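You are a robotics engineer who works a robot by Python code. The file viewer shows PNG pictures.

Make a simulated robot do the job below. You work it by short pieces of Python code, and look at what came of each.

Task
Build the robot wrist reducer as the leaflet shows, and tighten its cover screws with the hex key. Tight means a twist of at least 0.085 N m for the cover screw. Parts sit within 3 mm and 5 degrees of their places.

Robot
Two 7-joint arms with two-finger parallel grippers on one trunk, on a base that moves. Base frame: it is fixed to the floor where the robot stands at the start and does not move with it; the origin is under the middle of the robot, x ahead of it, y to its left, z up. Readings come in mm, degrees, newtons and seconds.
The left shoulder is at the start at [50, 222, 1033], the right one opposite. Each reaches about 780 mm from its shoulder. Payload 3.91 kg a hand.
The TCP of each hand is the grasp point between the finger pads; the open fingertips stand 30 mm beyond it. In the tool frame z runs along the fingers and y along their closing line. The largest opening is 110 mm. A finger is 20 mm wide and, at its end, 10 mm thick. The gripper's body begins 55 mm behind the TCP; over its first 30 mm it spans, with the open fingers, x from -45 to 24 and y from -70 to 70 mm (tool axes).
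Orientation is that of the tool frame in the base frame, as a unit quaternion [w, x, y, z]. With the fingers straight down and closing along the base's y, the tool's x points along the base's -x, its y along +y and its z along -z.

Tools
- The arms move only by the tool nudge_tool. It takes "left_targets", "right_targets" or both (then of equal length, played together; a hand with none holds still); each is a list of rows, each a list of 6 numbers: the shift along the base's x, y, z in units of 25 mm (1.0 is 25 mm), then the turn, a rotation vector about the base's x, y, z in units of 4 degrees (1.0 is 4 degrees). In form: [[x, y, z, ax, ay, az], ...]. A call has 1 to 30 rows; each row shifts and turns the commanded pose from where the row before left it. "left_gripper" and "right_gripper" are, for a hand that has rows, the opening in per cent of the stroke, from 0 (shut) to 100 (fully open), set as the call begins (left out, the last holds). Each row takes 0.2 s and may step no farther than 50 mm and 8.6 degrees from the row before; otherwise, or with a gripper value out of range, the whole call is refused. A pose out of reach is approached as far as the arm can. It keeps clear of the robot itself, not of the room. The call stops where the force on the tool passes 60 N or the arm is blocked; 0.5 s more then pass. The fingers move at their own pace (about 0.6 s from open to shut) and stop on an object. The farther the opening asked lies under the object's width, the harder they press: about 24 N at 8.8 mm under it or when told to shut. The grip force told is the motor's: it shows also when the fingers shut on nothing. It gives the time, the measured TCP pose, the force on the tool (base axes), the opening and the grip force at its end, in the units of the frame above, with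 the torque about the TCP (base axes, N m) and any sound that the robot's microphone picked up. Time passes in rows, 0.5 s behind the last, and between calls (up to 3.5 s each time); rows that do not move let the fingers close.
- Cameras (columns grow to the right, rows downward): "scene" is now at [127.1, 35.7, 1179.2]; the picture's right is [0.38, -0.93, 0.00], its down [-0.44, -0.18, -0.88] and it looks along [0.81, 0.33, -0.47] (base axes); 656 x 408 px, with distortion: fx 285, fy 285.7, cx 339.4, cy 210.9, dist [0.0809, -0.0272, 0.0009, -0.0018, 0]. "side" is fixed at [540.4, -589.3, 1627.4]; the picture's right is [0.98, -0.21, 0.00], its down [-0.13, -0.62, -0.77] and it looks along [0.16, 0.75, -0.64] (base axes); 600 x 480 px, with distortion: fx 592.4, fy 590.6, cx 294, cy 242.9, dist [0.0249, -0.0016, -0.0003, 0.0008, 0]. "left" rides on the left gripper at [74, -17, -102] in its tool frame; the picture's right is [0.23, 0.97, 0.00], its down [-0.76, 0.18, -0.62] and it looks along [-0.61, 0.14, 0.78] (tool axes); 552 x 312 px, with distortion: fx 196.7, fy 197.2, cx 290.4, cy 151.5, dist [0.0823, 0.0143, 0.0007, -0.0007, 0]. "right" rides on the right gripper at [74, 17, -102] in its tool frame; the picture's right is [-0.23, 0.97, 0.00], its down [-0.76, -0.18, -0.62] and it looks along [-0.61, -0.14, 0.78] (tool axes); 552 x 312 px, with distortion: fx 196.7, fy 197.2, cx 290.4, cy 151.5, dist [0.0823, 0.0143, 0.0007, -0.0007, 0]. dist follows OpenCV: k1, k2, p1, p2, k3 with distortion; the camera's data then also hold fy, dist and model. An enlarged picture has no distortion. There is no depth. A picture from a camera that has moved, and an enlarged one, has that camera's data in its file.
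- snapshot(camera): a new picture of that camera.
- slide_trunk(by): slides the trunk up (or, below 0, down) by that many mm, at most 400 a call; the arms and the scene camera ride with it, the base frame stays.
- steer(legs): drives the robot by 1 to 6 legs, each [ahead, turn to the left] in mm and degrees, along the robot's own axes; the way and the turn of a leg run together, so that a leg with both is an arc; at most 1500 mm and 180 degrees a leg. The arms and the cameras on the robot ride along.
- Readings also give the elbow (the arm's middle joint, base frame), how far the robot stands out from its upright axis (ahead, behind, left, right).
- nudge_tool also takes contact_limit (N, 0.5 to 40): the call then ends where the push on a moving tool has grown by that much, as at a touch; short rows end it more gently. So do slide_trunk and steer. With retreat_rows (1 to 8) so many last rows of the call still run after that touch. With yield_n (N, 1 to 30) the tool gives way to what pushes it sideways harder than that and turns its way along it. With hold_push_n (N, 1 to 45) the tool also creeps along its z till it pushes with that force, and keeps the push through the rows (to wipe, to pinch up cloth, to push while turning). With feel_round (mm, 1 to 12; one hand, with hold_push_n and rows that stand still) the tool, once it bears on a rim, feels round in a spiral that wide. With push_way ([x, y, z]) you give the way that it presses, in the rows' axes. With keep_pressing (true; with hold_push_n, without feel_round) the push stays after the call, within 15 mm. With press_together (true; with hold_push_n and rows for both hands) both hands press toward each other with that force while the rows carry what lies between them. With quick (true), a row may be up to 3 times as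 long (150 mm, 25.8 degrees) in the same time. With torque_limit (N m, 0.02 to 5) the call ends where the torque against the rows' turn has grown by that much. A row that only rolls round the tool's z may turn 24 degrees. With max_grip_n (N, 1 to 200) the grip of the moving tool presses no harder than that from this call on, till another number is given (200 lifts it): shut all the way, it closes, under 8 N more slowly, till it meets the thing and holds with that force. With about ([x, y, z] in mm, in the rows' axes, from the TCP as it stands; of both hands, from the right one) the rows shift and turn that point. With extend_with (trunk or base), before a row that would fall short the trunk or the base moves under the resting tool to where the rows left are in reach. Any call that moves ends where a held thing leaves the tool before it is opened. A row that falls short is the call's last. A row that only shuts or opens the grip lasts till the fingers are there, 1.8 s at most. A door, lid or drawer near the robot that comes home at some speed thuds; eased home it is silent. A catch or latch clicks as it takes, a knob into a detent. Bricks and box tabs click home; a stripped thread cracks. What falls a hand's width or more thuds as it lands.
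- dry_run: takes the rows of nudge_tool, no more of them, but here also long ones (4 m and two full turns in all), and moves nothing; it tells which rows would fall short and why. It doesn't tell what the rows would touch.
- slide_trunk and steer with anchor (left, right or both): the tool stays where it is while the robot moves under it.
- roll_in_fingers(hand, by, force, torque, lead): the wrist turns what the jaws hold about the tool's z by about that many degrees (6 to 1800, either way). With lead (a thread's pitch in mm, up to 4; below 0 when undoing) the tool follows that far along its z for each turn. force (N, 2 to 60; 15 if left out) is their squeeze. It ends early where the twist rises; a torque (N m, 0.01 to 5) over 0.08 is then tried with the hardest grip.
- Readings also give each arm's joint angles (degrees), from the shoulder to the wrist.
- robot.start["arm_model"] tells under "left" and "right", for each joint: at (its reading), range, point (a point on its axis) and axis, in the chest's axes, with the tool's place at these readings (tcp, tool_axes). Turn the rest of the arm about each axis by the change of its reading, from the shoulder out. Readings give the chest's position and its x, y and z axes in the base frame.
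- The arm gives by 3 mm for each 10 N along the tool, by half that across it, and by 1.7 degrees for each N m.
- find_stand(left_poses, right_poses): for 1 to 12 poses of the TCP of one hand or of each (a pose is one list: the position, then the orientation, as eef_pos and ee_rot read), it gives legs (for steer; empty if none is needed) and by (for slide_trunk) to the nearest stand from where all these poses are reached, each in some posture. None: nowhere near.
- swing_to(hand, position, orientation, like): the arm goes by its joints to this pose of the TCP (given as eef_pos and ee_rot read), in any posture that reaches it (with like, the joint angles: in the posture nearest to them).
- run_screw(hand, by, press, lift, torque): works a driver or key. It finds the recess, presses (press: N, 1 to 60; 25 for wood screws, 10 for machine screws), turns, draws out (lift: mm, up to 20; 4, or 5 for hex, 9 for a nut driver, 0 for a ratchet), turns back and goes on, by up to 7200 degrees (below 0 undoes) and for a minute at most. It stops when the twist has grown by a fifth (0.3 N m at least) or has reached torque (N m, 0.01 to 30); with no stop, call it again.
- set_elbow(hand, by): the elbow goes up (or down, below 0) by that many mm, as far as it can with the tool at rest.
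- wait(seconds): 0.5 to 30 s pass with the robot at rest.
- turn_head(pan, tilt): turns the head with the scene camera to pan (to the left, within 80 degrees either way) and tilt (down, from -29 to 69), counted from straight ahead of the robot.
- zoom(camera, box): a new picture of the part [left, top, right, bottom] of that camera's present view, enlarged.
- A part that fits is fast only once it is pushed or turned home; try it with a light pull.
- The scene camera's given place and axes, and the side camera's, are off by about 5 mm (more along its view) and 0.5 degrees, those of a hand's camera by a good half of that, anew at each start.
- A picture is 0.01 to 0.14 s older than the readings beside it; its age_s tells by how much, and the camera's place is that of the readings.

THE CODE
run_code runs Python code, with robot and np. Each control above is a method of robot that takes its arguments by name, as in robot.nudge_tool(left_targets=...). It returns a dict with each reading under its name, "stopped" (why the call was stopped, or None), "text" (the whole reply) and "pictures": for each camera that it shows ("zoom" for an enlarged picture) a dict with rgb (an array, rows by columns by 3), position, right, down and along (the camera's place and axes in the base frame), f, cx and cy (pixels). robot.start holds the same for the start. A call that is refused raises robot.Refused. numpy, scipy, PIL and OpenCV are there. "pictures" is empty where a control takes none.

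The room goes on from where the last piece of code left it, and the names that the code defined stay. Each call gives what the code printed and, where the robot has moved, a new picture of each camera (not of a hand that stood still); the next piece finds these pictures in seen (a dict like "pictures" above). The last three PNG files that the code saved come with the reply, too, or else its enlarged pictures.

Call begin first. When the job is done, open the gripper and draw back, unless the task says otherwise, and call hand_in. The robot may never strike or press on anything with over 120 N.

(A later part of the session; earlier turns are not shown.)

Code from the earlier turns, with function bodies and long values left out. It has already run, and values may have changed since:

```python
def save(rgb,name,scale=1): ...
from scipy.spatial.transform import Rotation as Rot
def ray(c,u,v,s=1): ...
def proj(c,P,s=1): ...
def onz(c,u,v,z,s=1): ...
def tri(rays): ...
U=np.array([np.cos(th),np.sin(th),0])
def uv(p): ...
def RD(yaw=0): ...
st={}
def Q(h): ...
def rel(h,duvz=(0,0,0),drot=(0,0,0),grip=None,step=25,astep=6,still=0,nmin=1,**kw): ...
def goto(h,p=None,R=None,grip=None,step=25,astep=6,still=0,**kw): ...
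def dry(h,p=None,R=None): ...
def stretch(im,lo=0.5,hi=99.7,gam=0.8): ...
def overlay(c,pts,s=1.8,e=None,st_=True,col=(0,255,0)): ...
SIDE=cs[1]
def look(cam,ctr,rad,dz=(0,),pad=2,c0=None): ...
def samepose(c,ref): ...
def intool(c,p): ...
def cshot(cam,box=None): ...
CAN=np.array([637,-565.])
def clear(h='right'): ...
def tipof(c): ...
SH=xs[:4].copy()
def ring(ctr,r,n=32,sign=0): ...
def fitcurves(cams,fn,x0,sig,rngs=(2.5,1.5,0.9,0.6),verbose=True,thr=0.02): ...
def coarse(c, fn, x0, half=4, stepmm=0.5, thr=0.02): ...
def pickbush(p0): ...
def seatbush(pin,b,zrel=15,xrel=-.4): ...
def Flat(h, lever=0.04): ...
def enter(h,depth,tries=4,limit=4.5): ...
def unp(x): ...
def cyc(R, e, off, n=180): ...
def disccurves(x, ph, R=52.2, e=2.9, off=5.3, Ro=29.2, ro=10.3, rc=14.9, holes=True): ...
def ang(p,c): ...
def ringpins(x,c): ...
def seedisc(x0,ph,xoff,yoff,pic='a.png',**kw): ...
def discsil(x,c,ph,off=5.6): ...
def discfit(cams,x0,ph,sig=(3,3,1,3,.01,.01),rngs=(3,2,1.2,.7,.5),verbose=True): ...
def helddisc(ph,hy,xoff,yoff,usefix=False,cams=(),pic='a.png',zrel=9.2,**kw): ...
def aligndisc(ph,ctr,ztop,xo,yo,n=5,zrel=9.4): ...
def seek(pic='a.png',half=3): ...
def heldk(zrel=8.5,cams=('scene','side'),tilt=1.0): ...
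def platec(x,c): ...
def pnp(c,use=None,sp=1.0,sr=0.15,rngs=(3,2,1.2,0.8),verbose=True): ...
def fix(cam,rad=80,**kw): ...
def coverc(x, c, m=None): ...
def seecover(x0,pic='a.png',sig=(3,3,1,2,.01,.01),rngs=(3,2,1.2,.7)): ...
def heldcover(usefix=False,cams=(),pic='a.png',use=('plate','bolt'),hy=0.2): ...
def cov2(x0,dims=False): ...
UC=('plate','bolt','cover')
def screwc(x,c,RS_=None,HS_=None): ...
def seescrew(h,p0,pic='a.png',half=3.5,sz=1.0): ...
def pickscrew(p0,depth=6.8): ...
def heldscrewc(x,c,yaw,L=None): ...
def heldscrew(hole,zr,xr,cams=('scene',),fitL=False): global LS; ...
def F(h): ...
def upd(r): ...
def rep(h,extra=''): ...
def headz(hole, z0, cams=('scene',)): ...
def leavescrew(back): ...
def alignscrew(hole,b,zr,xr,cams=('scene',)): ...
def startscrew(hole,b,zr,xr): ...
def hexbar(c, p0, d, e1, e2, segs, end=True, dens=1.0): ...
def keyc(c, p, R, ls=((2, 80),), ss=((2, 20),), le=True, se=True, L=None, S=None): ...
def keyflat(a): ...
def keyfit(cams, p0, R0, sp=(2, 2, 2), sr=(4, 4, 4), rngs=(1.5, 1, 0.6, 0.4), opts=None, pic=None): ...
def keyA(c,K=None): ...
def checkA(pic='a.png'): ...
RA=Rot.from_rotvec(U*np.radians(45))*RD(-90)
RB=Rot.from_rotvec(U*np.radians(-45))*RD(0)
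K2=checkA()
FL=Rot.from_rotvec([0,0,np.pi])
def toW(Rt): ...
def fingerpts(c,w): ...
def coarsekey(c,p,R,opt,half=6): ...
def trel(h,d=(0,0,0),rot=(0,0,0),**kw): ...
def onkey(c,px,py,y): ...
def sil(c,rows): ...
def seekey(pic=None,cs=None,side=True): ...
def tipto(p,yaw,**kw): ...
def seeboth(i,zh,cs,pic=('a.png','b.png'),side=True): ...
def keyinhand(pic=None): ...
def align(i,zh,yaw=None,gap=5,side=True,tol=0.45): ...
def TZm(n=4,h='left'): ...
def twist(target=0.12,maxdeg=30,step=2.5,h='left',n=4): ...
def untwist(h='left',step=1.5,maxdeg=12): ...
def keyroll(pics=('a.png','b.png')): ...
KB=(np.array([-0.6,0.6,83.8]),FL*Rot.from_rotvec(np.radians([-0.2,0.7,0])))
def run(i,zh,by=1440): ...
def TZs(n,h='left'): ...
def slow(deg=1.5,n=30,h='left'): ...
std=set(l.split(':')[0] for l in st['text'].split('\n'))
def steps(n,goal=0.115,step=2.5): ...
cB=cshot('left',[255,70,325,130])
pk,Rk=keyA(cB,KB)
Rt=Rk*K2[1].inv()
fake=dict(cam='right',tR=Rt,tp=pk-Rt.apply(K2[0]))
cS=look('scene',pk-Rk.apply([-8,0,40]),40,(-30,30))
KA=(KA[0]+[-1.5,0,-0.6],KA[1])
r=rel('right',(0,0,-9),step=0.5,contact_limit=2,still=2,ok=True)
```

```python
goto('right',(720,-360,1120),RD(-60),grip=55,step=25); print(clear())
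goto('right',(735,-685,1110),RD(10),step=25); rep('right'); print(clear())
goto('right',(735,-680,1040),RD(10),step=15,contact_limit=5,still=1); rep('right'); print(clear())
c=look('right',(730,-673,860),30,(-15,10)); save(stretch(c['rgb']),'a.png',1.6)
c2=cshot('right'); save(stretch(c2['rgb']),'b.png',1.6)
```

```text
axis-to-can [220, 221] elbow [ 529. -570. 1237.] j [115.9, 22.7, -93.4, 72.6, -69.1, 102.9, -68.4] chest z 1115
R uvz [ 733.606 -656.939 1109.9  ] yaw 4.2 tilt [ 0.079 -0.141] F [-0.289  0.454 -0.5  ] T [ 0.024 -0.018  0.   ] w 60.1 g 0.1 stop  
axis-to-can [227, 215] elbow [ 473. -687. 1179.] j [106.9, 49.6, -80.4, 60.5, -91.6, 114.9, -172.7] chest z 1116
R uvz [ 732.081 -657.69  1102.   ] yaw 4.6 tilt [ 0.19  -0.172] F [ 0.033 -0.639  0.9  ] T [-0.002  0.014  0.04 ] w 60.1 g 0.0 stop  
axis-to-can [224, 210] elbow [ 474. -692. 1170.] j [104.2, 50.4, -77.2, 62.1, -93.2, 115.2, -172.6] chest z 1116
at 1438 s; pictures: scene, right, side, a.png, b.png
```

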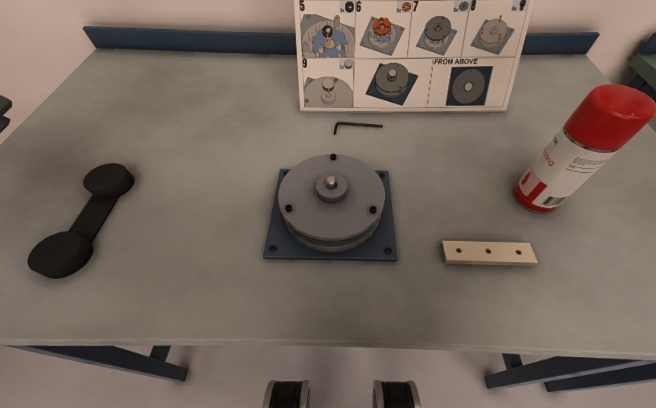

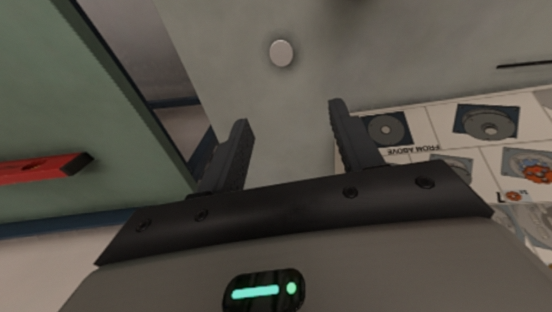

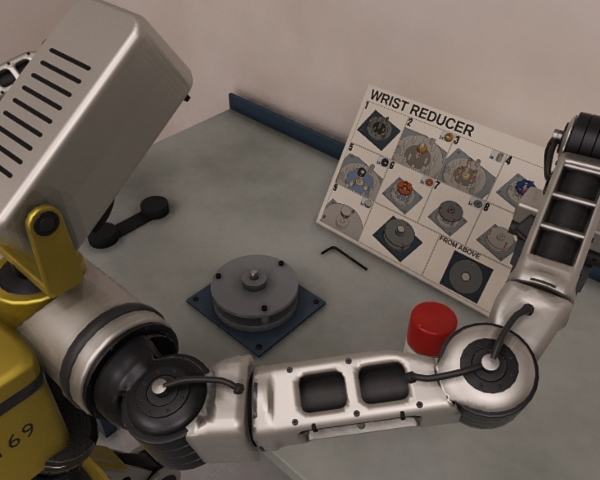

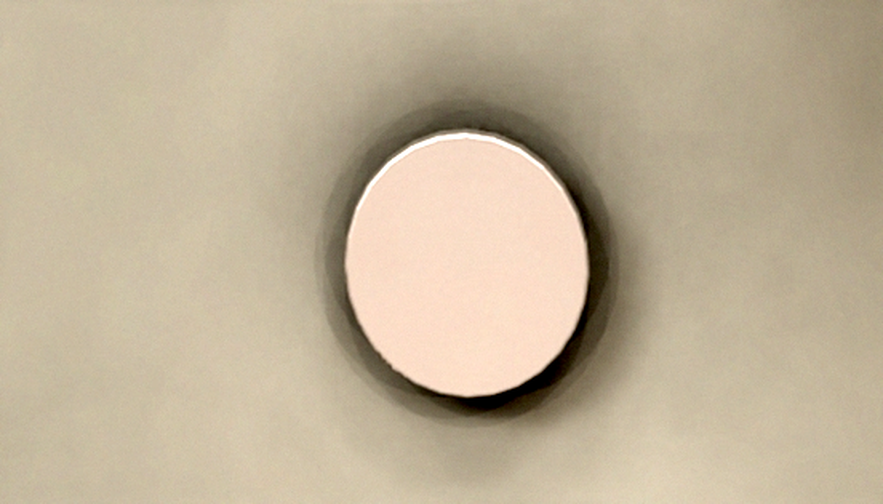

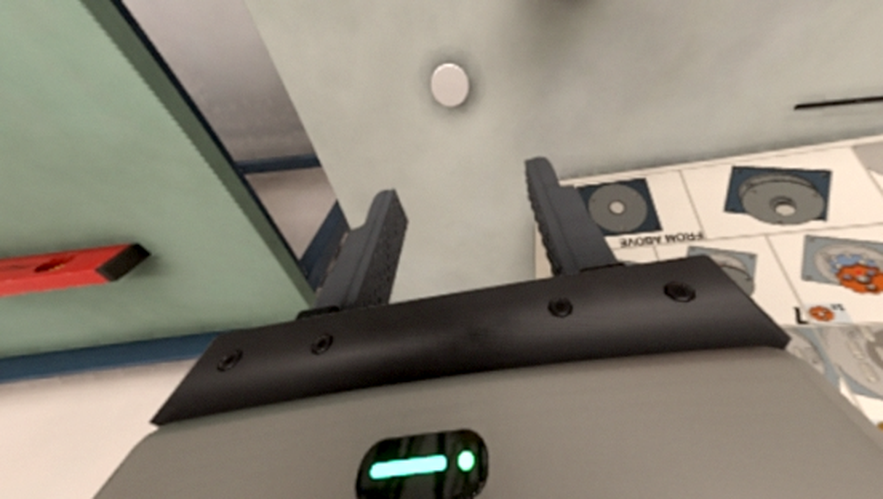

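```python
print([l for l in st['text'].split('\n') if l.split(':')[0] not in std])
rel('right',drot=(0,0,-40),astep=5,still=2); rep('right'); print(clear())
rel('right',drot=(0,0,-165),astep=8,still=2); rep('right'); print(clear())
```

```text
['right hand out of reach, approached as far as the arm can: row 1 (row 1: joint 6, 7 at its end (1 is at the shoulder); short by 8.0 mm and 1.0 degrees)', "right joints allow a turn about the tool's z of: [340.0, 0.0]"]
R uvz [ 733.045 -657.89  1104.7  ] yaw -35.5 tilt [-0.2  -0.28] F [-0.117 -0.556 -0.09 ] T [0.014 0.002 0.01 ] w 60.1 g 0.1 stop  
axis-to-can [242, 226] elbow [ 466. -692. 1194.] j [112.6, 50.7, -92.5, 61.9, -84.6, 110.1, -132.8] chest z 1116
R uvz [ 731.926 -658.934 1103.7  ] yaw 159.2 tilt [0.069 0.613] F [-0.313  0.336  0.32 ] T [ 0.018  0.024 -0.03 ] w 60.1 g 0.0 stop  
axis-to-can [251, 234] elbow [ 462. -694. 1204.] j [115.6, 50.8, -97.9, 61.8, -80.8, 108.0, 32.1] chest z 1116
at 1445 s; pictures: scene, right, side
```

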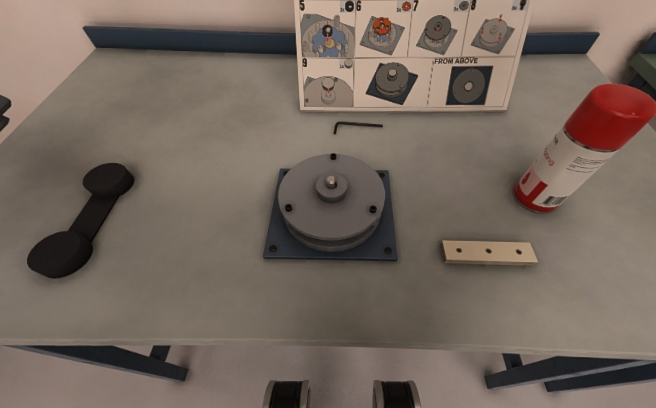

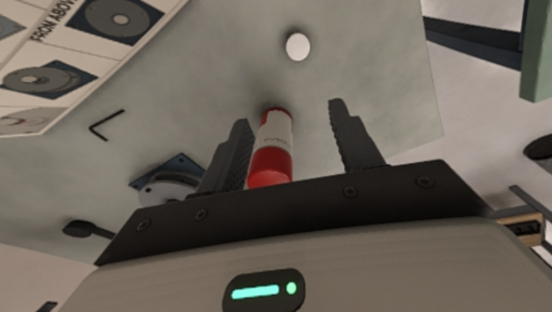

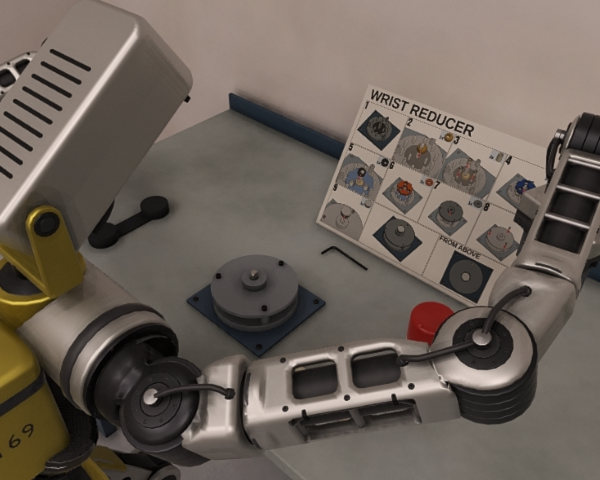

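```python
cK1=c
cK2=look('right',(730,-673,860),30,(-15,10))
pk0,e=tri([ray(cK1,467,264,1.6),ray(cK2,*proj(cK2,onz(cshot('right'),298,47,864))[0])]); print(pk0,e)
fnk=lambda x,c: ring(x[:3],x[3],72)
print(dry('right',(pk0[0],pk0[1],885),RD(160)))
goto('right',(pk0[0]+3,pk0[1]-4,1040),RD(160),step=15,still=1); rep('right'); print(clear())
goto('right',(pk0[0]+1,pk0[1]-1,930),RD(160),step=10,contact_limit=5,still=2); rep('right'); print(clear())
cK3=look('right',pk0,28,(-18,6)); save(stretch(cK3['rgb']),'a.png',1.6)
```

```text
[ 731.862 -670.631  855.015] [0.78, 0.78]
every row is in reach
R uvz [ 736.546 -673.582 1039.9  ] yaw 160.0 tilt [-0.101  0.053] F [-0.292 -0.406 -0.1  ] T [-0.02 -0.01 -0.03] w 60.1 g 0.1 stop  
axis-to-can [247, 201] elbow [ 453. -707. 1180.] j [110.6, 54.5, -101.6, 65.6, -81.4, 99.7, 30.6] chest z 1116
R uvz [ 730.702 -672.461  929.2  ] yaw 160.0 tilt [0.053 0.101] F [ 0.063 -0.169 -0.27 ] T [0.014 0.002 0.02 ] w 60.1 g 0.1 stop  
axis-to-can [235, 129] elbow [ 448. -718. 1136.] j [98.8, 58.6, -103.1, 72.7, -83.9, 86.1, 33.3] chest z 1116
at 1451 s; pictures: scene, right, side, a.png
```

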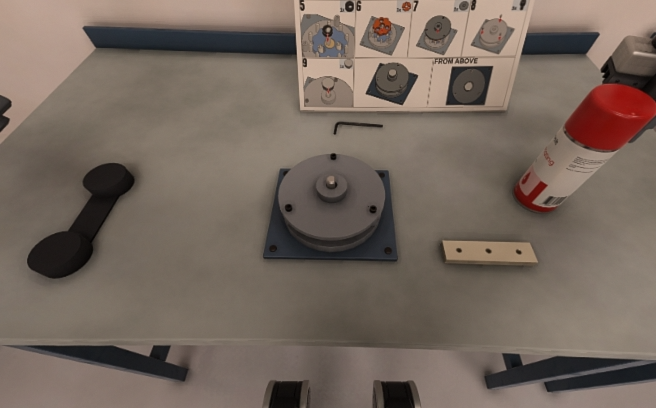

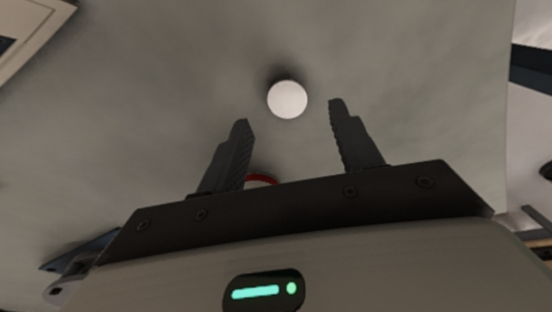

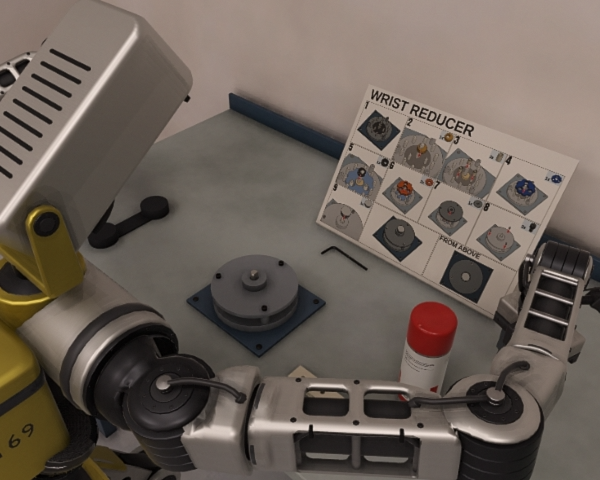

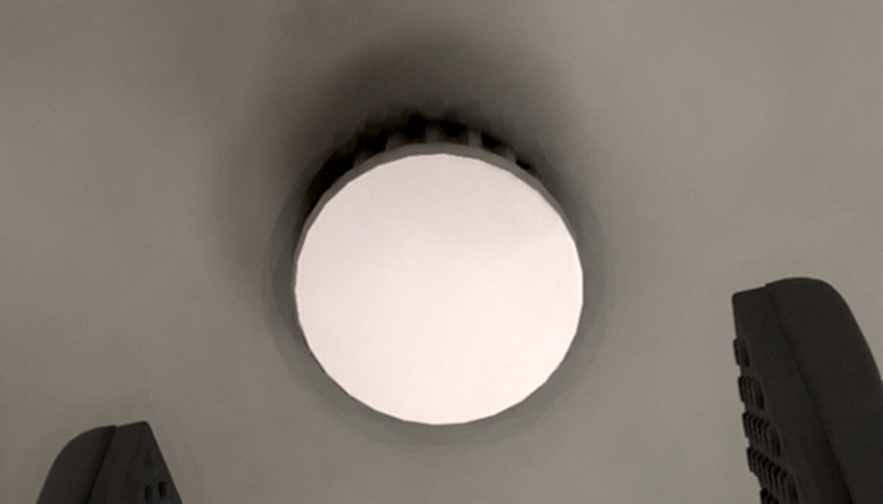

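```python
p=onz(cK3,438,290,863,1.6); print(p,np.linalg.norm(onz(cK3,582,290,863,1.6)-p))
fnk=lambda x,c: ring(x[:3],x[3],72,-1)
x3=fitcurves([cK3],fnk,list(p)+[17.5],[2,2,.05,2],rngs=(1.2,.8,.5,.4)); print(x3[:3]-tipof(cK3))
d=x3[:3]-tipof(cK3)
rel('right',(d[0],d[1],-26),step=5,contact_limit=4,still=2); rep('right'); print(clear())
cK4=look('right',x3[:3],28,(-18,6))
x4=fitcurves([cK4],fnk,coarse(cK4,fnk,x3),[2,2,.05,2],rngs=(1.2,.8,.5,.4)); print(x4[:3]-tipof(cK4))
save(overlay(cK4,np.r_[fnk(x4,0)[0],ring([x4[0],x4[1],846.1],x4[3],72)[0]],1.6),'a.png')
for c_ in(cK1,cK2):
    fitcurves([c_],fnk,coarse(c_,fnk,x3,6),[3,3,.05,2],rngs=(1.2,.8,.5,.4))
```

```text
[ 733.834 -671.527  863.   ] 18.001856990792668
fit [ 733.004 -671.082  863.      17.895] [(72, 0.05)]
[  2.381   0.428 -32.649]
R uvz [ 734.473 -670.984  903.1  ] yaw 160.0 tilt [0.053 0.101] F [ 0.102 -0.098  0.18 ] T [ 0.009  0.03  -0.03 ] w 60.1 g 0.1 stop  
axis-to-can [229, 114] elbow [ 450. -716. 1127.] j [95.7, 57.7, -103.4, 71.5, -84.3, 82.8, 33.0] chest z 1116
fit [ 732.322 -670.528  863.      18.059] [(72, 0.06)]
[-1.76   0.185 -8.1  ]
fit [ 731.162 -669.53   863.      18.255] [(72, 0.06)]
fit [ 732.167 -671.367  863.      18.091] [(72, 0.05)]
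at 1453 s; pictures: scene, right, side, a.png
```

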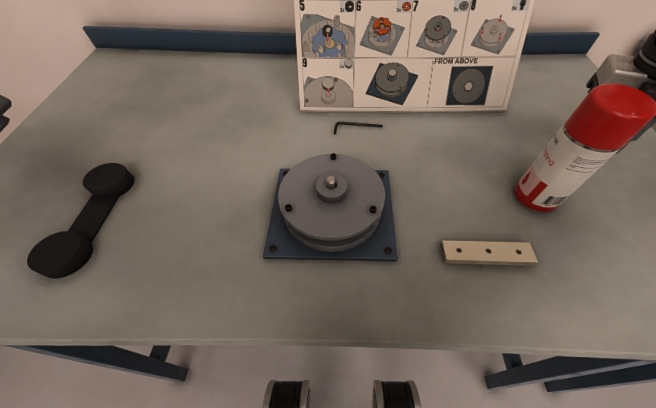

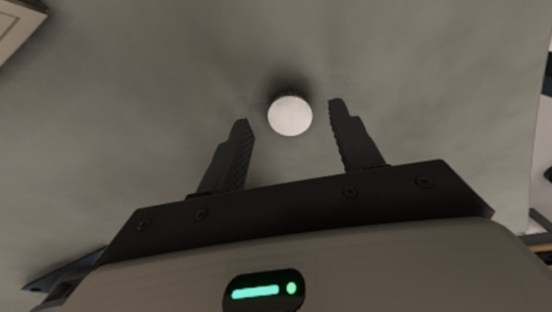

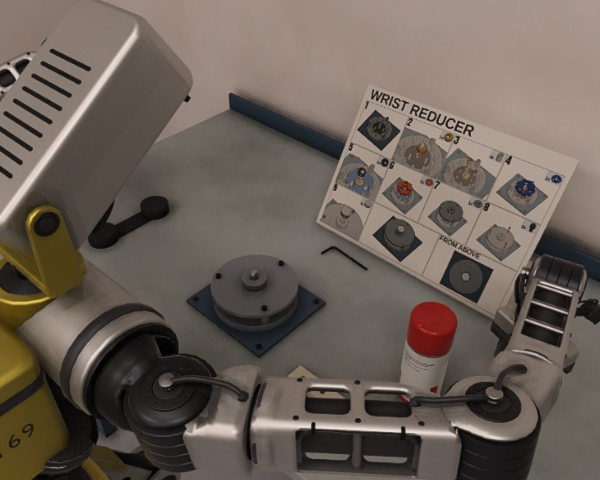

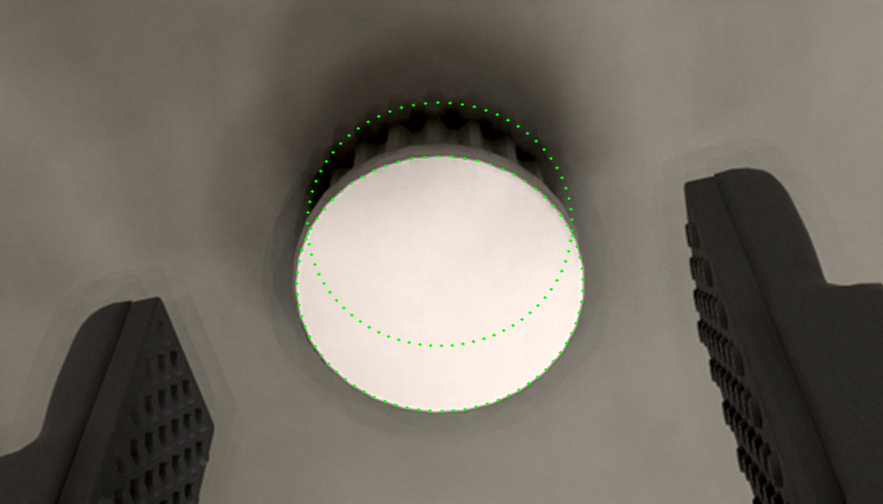

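```python
rel('right',(-1.7,0.2,-20),step=3,contact_limit=4,still=2); rep('right')
c=look('right',x3[:3],28,(-18,6)); x=fitcurves([c],fnk,coarse(c,fnk,x4),[2,2,1,.05],rngs=(1.2,.8,.5,.4)); print(x[:3]-tipof(c),tipof(c))
rel('right',grip=0,still=7); rep('right')
c=look('right',x3[:3],28,(-18,6)); x=fitcurves([c],fnk,coarse(c,fnk,x),[2,2,1,.05],rngs=(1.2,.8,.5,.4)); print(intool(c,x[:3])); save(overlay(c,fnk(x,0)[0],1.6),'a.png')
KN=intool(c,x[:3]); RK=x[3]
rel('right',(0,0,12),step=3,still=2); upd(robot.wait(seconds=1)); rep('right')
def knobtop(pic='b.png'):
    c=cshot('right',[245,85,335,170]); p=c['tp']+c['tR'].apply(KN)
    def f(x,c):
        a=np.radians(np.arange(0,360,5)); N=np.c_[np.cos(a),np.sin(a),0*a]; R=c['tR']*Rot.from_rotvec(np.radians([x[3],x[4],0]))
        return (p+c['tR'].apply(x[:3])+R.apply(N*RK),R.apply(N),np.full(len(a),-1),R.apply(np.cross(N,[0,0,1.])))
    x=fitcurves([c],f,np.zeros(5),[2,2,1,2,2],rngs=(1.2,.8,.5,.4)); save(overlay(c,f(x,c)[0],1.6),pic); return x
knobtop();
```

```text
R uvz [ 732.044 -670.594  883.5  ] yaw 160.0 tilt [0.053 0.101] F [ 0.325 -0.147  0.15 ] T [0.018 0.024 0.   ] w 60.1 g 0.2 stop  
fit [ 732.332 -670.761  862.373   18.047] [(72, 0.06)]
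[-0.017  0.155 12.819] [ 732.349 -670.916  849.554]
R uvz [ 732.255 -670.129  883.5  ] yaw 160.3 tilt [-0.01  -0.513] F [-0.063 -0.053  0.   ] T [-0.007 -0.044  0.05 ] w 35.5 g 24.2 stop  
fit [ 733.136 -670.622  862.56    18.052] [(72, 0.05)]
[ 0.077 -0.041 21.47 ]
R uvz [ 731.961 -671.395  896.6  ] yaw 160.3 tilt [-0.058 -0.358] F [-0.178  0.214 -0.33 ] T [ 0.036 -0.001  0.   ] w 35.5 g 24.1 stop  
fit [ 0.18   0.042 -0.237  0.155  0.049] [(72, 0.05)]
at 1459 s; pictures: scene, right, side, a.png, b.png
```

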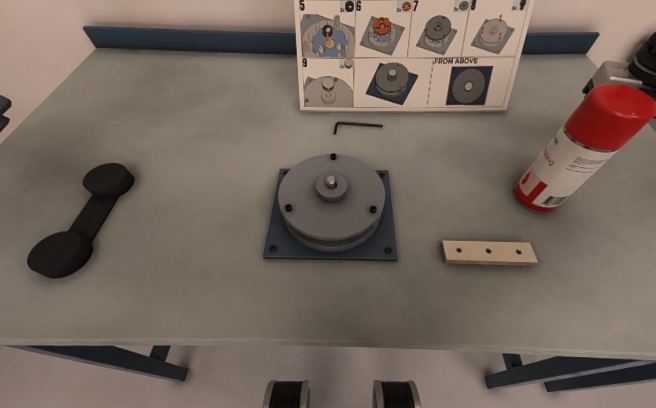

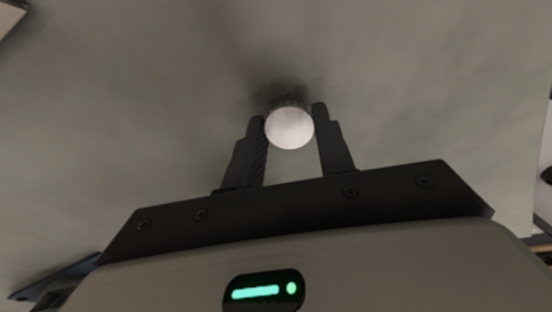

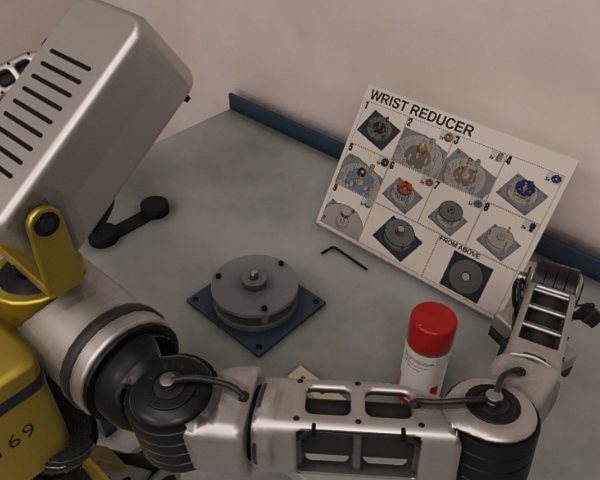

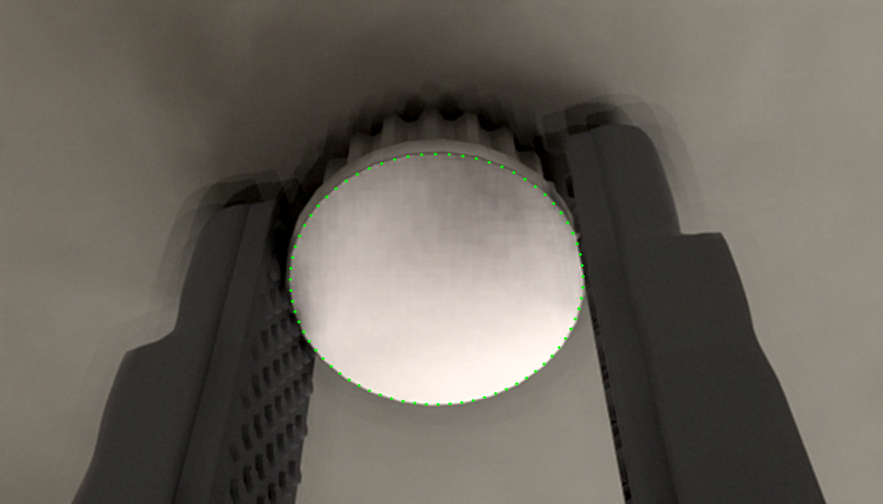

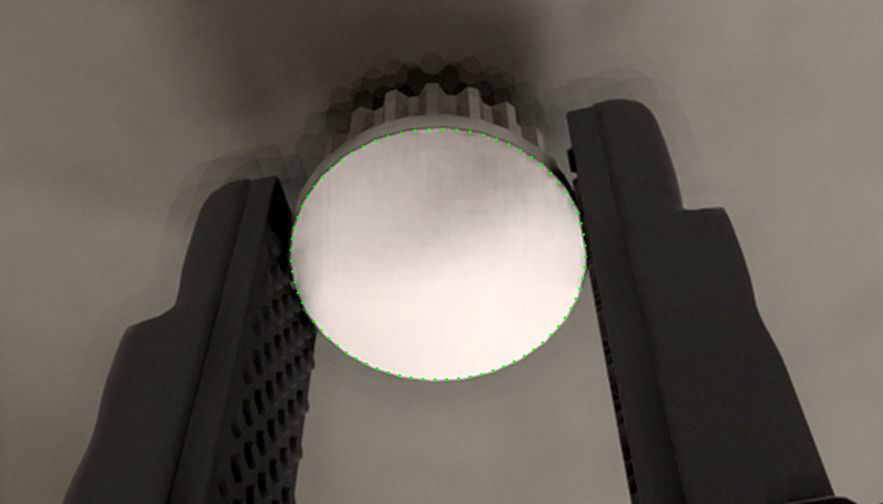

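```python
RLk=Rot.from_rotvec(U*np.radians(-60))*RD(-90); RRk=Rot.from_rotvec(U*np.radians(65))*RD(-90)
print(dry('left',(600,110,1050),RLk))
goto('left',(600,110,1060),RLk,grip=100,astep=6,still=1); rep('left'); print(st['left_joint angles'],uv(np.array(st['left_elbow'])))
goto('right',(740,-675,1085),step=15); rep('right'); print(clear())
goto('right',(700,-420,1085),RD(-150),step=18); print(clear())
goto('right',(620,-250,1060),RD(-90),step=18); print(clear()); print(dry('right',(600,-120,1050),RRk))
goto('right',(600,-120,1050),RRk,step=12,astep=4,still=1); rep('right'); print(clear())
goto('left',(600,25,1047),RLk,step=15,still=2); rep('left'); print(st['left_joint angles'])
cR=cshot('right'); kb=cR['tp']+cR['tR'].apply(KN+[0,0,16.3])
cU=look('left',kb,26,(-26,26)); save(stretch(cU['rgb'],gam=0.6),'a.png',1.6); knobtop();
```

```text
every row is in reach
L uvz [ 600.731  109.408 1060.5  ] yaw -89.7 tilt [  0.3   -49.634] F [ 0.124 -1.198 -1.   ] T [ 0.008 -0.006  0.01 ] w 110.0 g 0.2 stop  
[89.2, 86.7, -81.8, 89.1, -30.3, 91.3, 97.7] [ 311.801  266.662 1116.7  ]
R uvz [ 740.954 -676.873 1086.   ] yaw 160.4 tilt [-0.005 -0.256] F [ 0.652  0.393 -0.8  ] T [-0.016  0.012 -0.04 ] w 35.5 g 24.1 stop  
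axis-to-can [245, 225] elbow [ 465. -692. 1199.] j [114.1, 50.6, -100.0, 58.4, -82.0, 105.4, 27.1] chest z 1116
axis-to-can [210, 202] elbow [ 515. -631. 1211.] j [111.9, 35.0, -92.3, 86.2, -72.6, 101.4, 22.6] chest z 1115
axis-to-can [186, 186] elbow [ 556. -524. 1206.] j [108.3, 14.1, -85.8, 93.2, -71.6, 97.4, -8.9] chest z 1115
every row is in reach
R uvz [ 602.108 -122.592 1051.4  ] yaw -89.0 tilt [ 0.19 51.89] F [-0.048 -0.581 -0.5  ] T [-0.046  0.021  0.   ] w 35.5 g 23.7 stop  
axis-to-can [66, 65] elbow [ 549. -572. 1065.] j [78.5, 22.6, -74.6, 109.1, -88.8, 39.1, -9.0] chest z 1117
L uvz [ 599.955   24.014 1046.7  ] yaw -89.9 tilt [ -0.192 -49.533] F [ 0.012 -0.514 -0.05 ] T [ 0.01 -0.02 -0.01] w 110.0 g 0.1 stop  
[86.4, 85.0, -81.5, 104.0, -31.7, 76.3, 104.1]
fit [ 0.725 -0.004  0.155  0.397  0.436] [(46, 0.13)]
at 1478 s; pictures: scene, right, left, side, a.png, b.png
```

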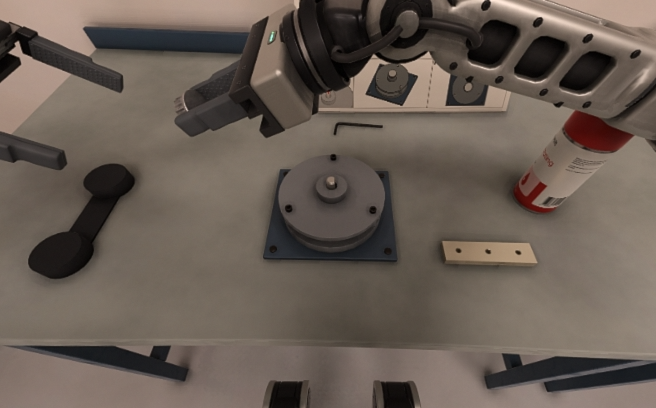

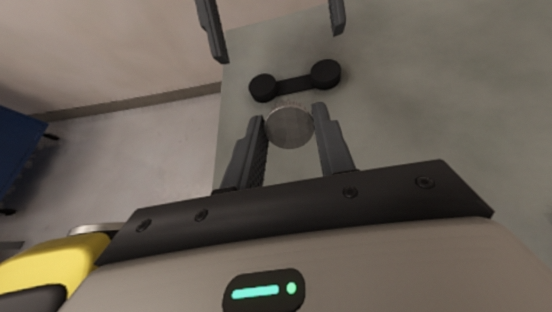

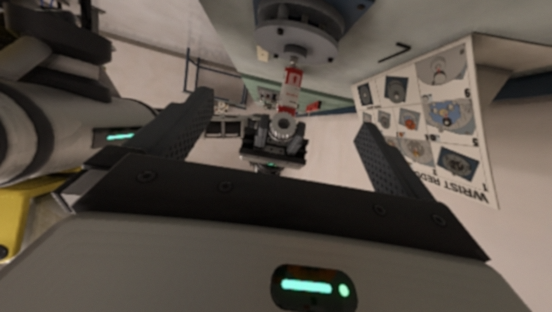

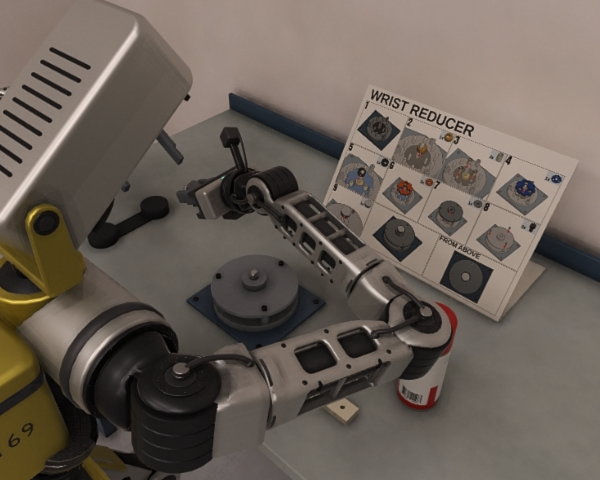

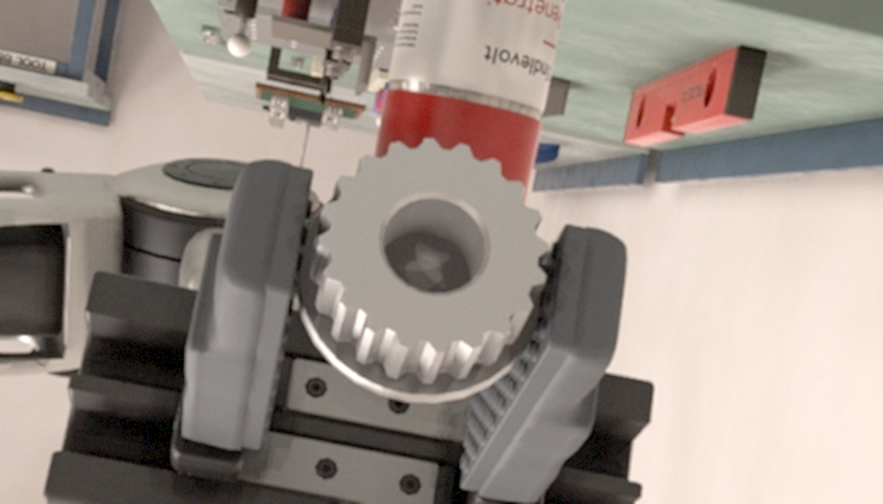

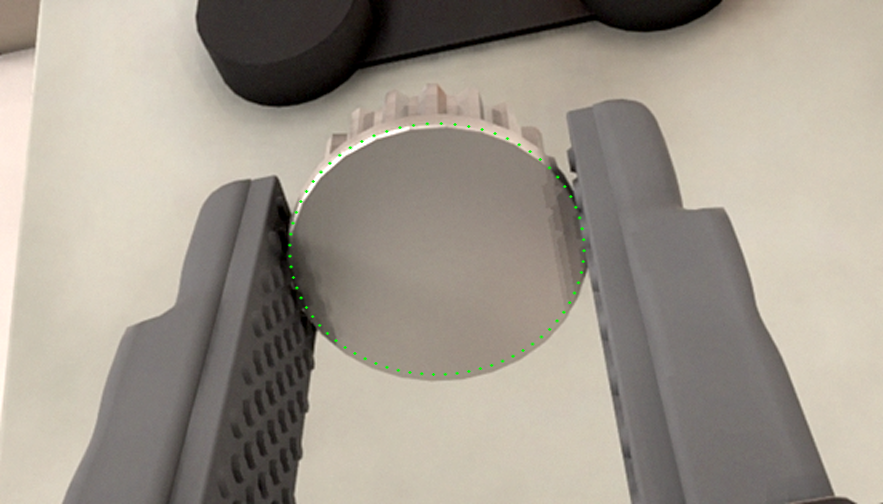

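```python
upd(robot.set_elbow(hand='right',by=90)); rep('right'); print(clear())
goto('left',(600,-5,1040),RLk,step=10,still=2); rep('left')
cR=cshot('right'); kb=cR['tp']+cR['tR'].apply(KN+[0,0,16.3])
cU=look('left',kb,16,(-18,18)); save(stretch(cU['rgb'],gam=0.8),'a.png',1.6)
cs=fix('scene',use=UC); c=samepose(look('scene',(CAN[0],CAN[1],900),50,(-55,60)),cs)
save(overlay(c,np.r_[ring([CAN[0],CAN[1],847],33,48)[0]],1.6),'b.png')
```

```text
R uvz [ 602.375 -122.907 1051.1  ] yaw -89.1 tilt [ 0.289 51.842] F [-0.383  0.152 -0.7  ] T [ 0.042  0.007 -0.01 ] w 35.5 g 24.8 stop  
axis-to-can [141, 136] elbow [ 551. -577. 1159.] j [98.9, 23.9, -97.2, 109.1, -68.8, 19.9, -16.6] chest z 1119
L uvz [ 598.499   -5.602 1039.3  ] yaw -89.8 tilt [ -0.095 -49.591] F [ 0.252  0.077 -0.19 ] T [ 0.027 -0.031 -0.04 ] w 110.0 g 0.0 stop  
pnp scene [ 0.868  0.27   1.085 -0.06   0.098 -0.034] n 329 med 0.13
at 1480 s; pictures: scene, left, side, a.png, b.png
```

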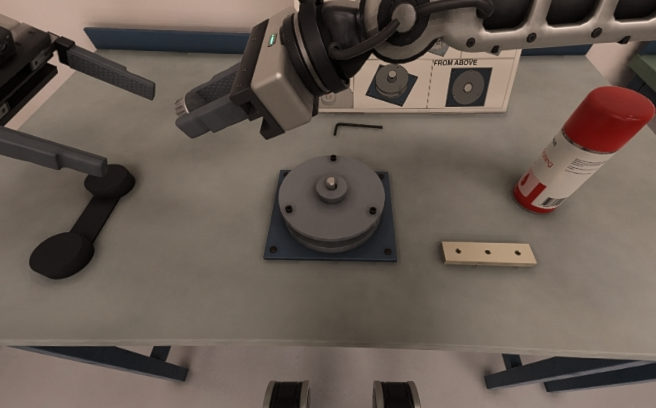

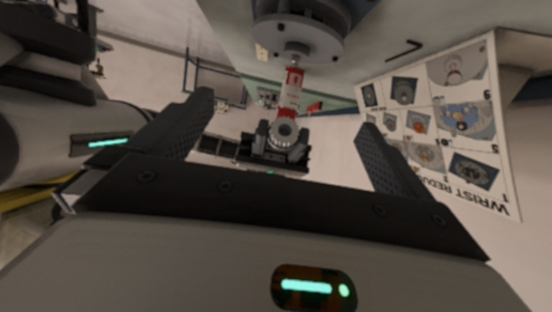

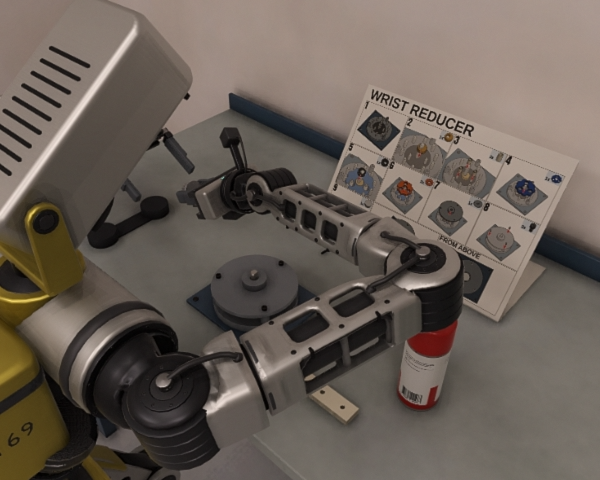

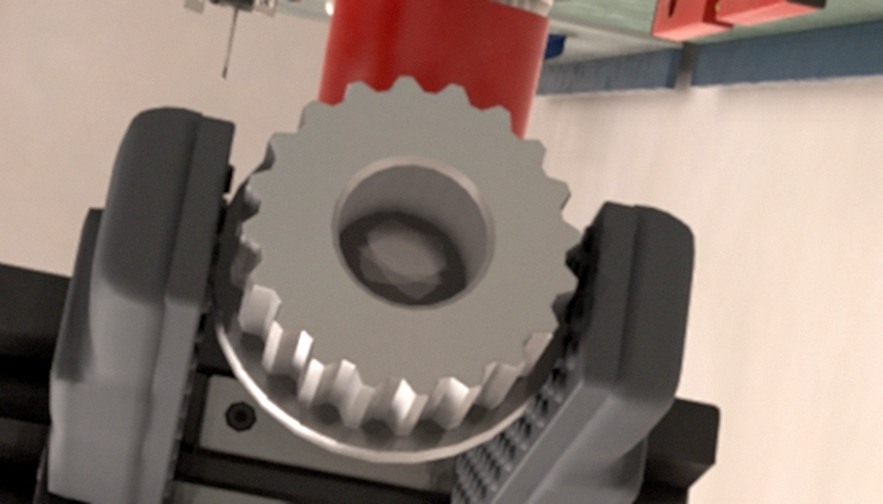

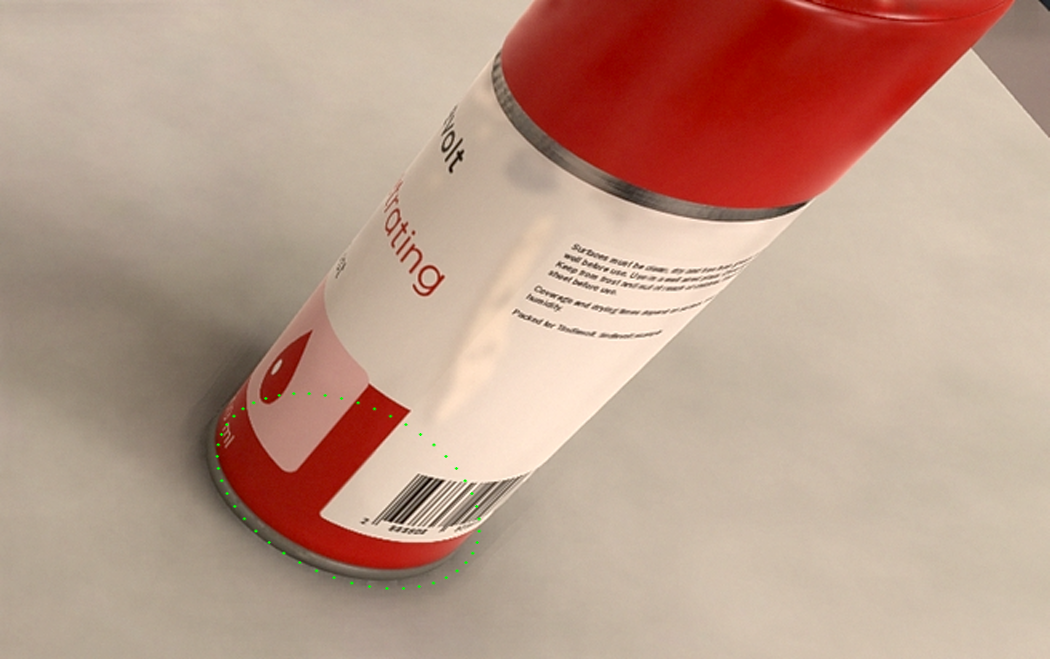

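```python
goto('left',(600,130,1060),RLk,grip=50,step=20); goto('left',(620,130,1050),RD(-150),astep=6); rep('left'); print(st['left_joint angles'])
goto('right',(611,-200,1030),RD(-45),step=12,astep=4); rep('right'); print(clear())
goto('right',(611,-235.4,985),RD(-20),step=8,astep=4,contact_limit=4,still=2); rep('right'); print(clear())
xk_=knobtop('b.png')
cs=fix('scene',use=UC); c=samepose(look('scene',(611,-235.4,935),28,(-30,35)),cs); save(stretch(c['rgb']),'a.png',1.6)
cr=fix('right',use=UC); pt=cr['tp']+cr['tR'].apply(KN+xk_[:3]); print('knob top',pt,'axis',np.degrees(cr['tR'].apply([0,0,1])[:2]),SH)
c=samepose(cshot('right',[235,60,345,170]),cr)
save(overlay(c,np.r_[ring([611.0,-235.37,912],21.9,48)[0],ring([611.0,-235.37,924.5],5.8,24)[0]],1.6),'c.png')
```

```text
L uvz [ 616.419  127.812 1049.5  ] yaw -149.8 tilt [ 0.114 -0.005] F [ 0.383 -0.152  0.1  ] T [ 0.032 -0.023  0.01 ] w 54.8 g 0.1 stop  
[91.8, 74.0, -69.9, 104.0, -84.1, 110.8, 61.2]
R uvz [ 609.715 -199.233 1028.8  ] yaw -45.3 tilt [-0.136 -0.336] F [-0.058 -0.081 -0.1  ] T [ 0.005 -0.028 -0.02 ] w 35.5 g 23.8 stop  
axis-to-can [232, 233] elbow [ 547. -478. 1243.] j [114.4, 4.4, -99.7, 88.9, -65.4, 83.8, -53.7] chest z 1124
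R uvz [ 613.713 -236.339  984.7  ] yaw -19.6 tilt [-0.106 -0.203] F [ 0.23  -0.091  0.01 ] T [ 0.012  0.016 -0.03 ] w 35.5 g 24.0 stop  
axis-to-can [197, 196] elbow [ 557. -516. 1216.] j [109.0, 11.5, -101.7, 97.2, -72.3, 80.6, -78.1] chest z 1125
fit [ 0.812  0.07  -0.877  0.043 -1.216] [(72, 0.06)]
pnp scene [ 0.84   0.015  0.929 -0.016  0.091 -0.019] n 300 med 0.13 
pnp right [ 2.17   0.778 -0.521  0.114  0.105 -0.164] n 229 med 0.17 ('tcp', array([ 615.968, -235.707,  985.47 ]), 'yaw -19.70')
knob top [ 615.075 -235.429  964.879] axis [-0.182 -0.133] [ 610.999 -235.369  924.531  -91.462]
at 1492 s; pictures: scene, right, left, side, b.png, a.png, c.png
```

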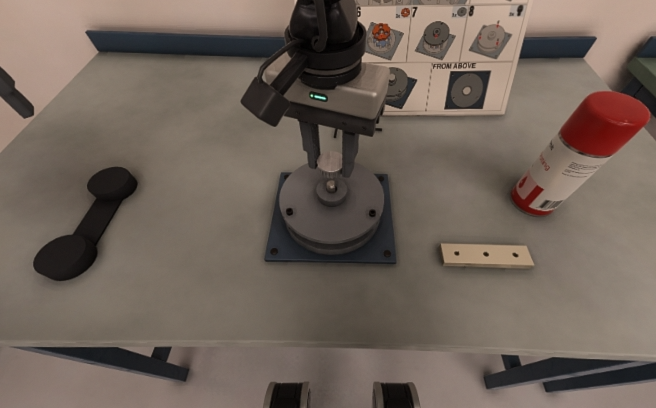

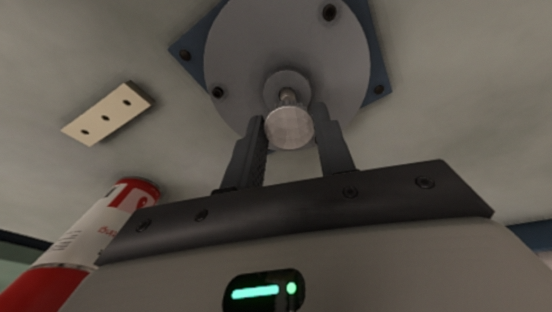

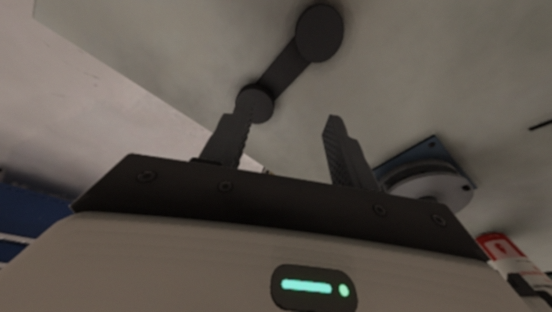

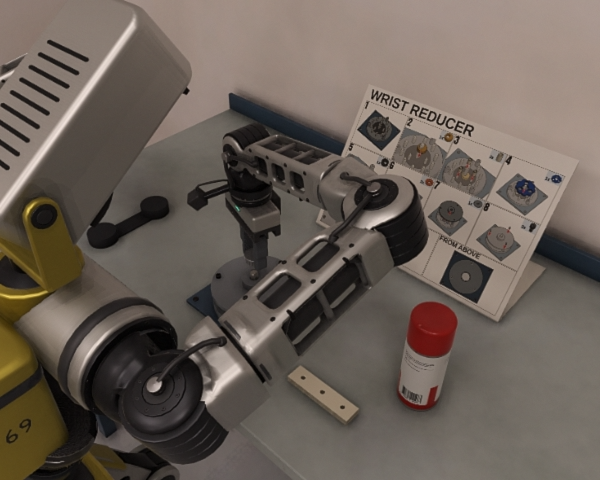

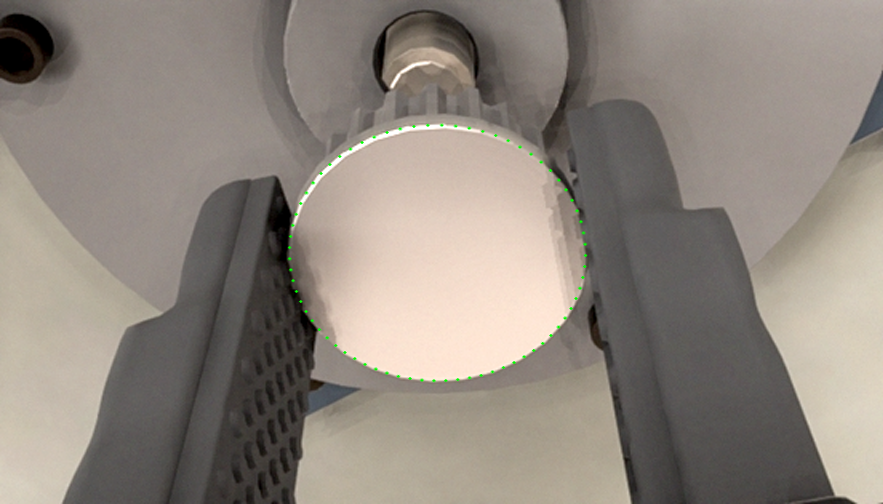

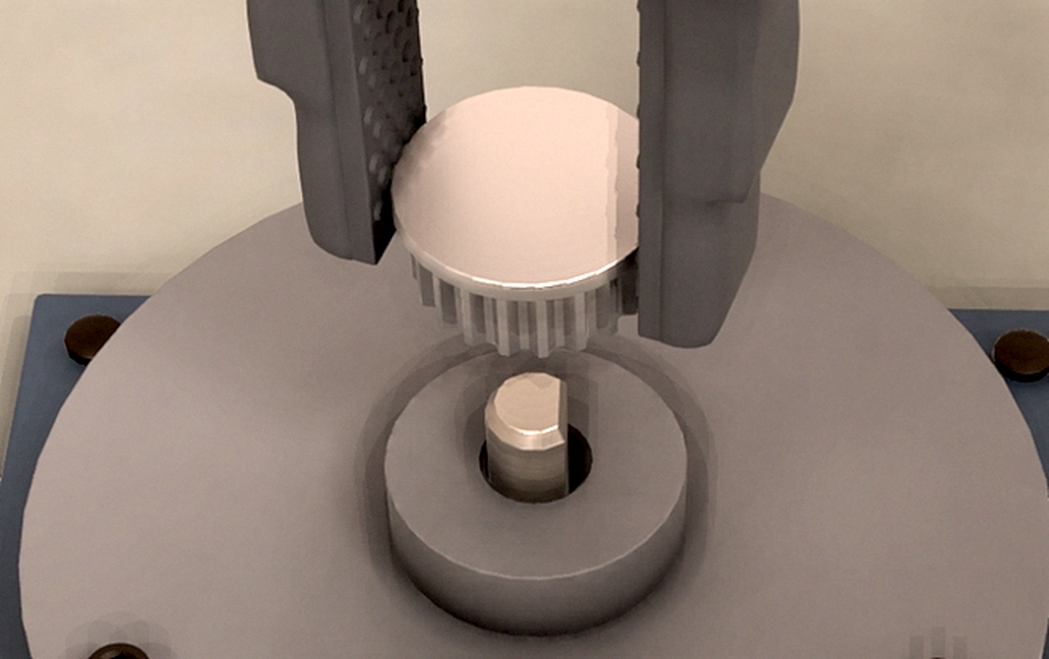

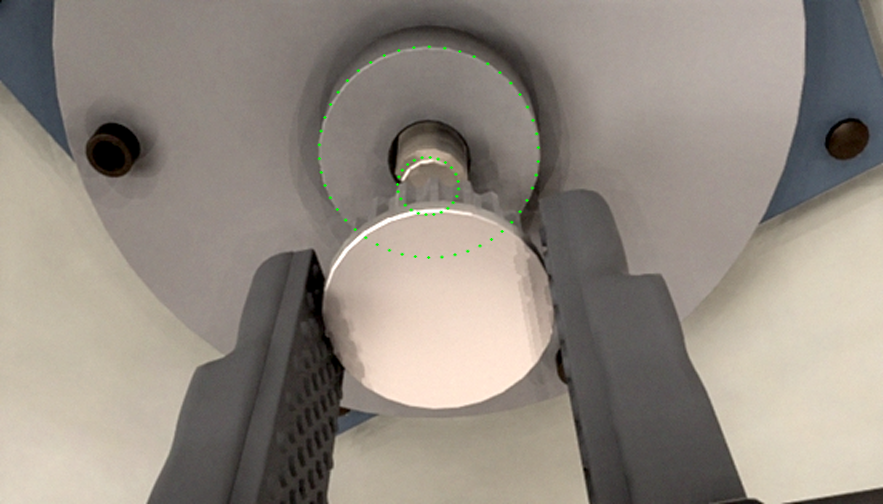

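```python
KN2=KN+[0.18,0.04,-0.24]
def knobpos(pics=('a.png','b.png')):
    cr=fix('right',use=UC); pt=cr['tp']+cr['tR'].apply(KN2); print('by hand camera: top',pt,'tilt',np.degrees(cr['tR'].apply([0,0,1])[:2]))
    cs=fix('scene',use=UC); cams=[samepose(look('scene',pt,26,(-35,10)),cs),samepose(look('side',pt,26,(-35,10)),SIDE)]
    for c,n in zip(cams,pics): save(overlay(c,np.r_[ring(pt,RK,48)[0],ring(pt-[0,0,16.3],16.5,24)[0],ring([611.0,-235.37,912],21.9,48)[0]],1.6),n)
    return pt,cams
rel('right',(-4.6,0.3,-19),step=3,contact_limit=4,still=2); rep('right')
pt,cams=knobpos()
```

```text
R uvz [ 609.206 -235.071  965.8  ] yaw -19.6 tilt [-0.106 -0.203] F [-0.153 -0.247 -0.35 ] T [ 0.001  0.036 -0.03 ] w 35.5 g 24.3 stop  
pnp right [ 0.524  0.088 -1.101  0.109  0.184 -0.101] n 208 med 0.21 ('tcp', array([ 610.479, -234.734,  966.843]), 'yaw -19.71')
by hand camera: top [ 610.174 -234.724  945.614] tilt [-0.167 -0.204]
pnp scene [ 0.777 -0.104  0.924  0.004  0.082 -0.015] n 313 med 0.15
at 1494 s; pictures: scene, right, side, a.png, b.png
```

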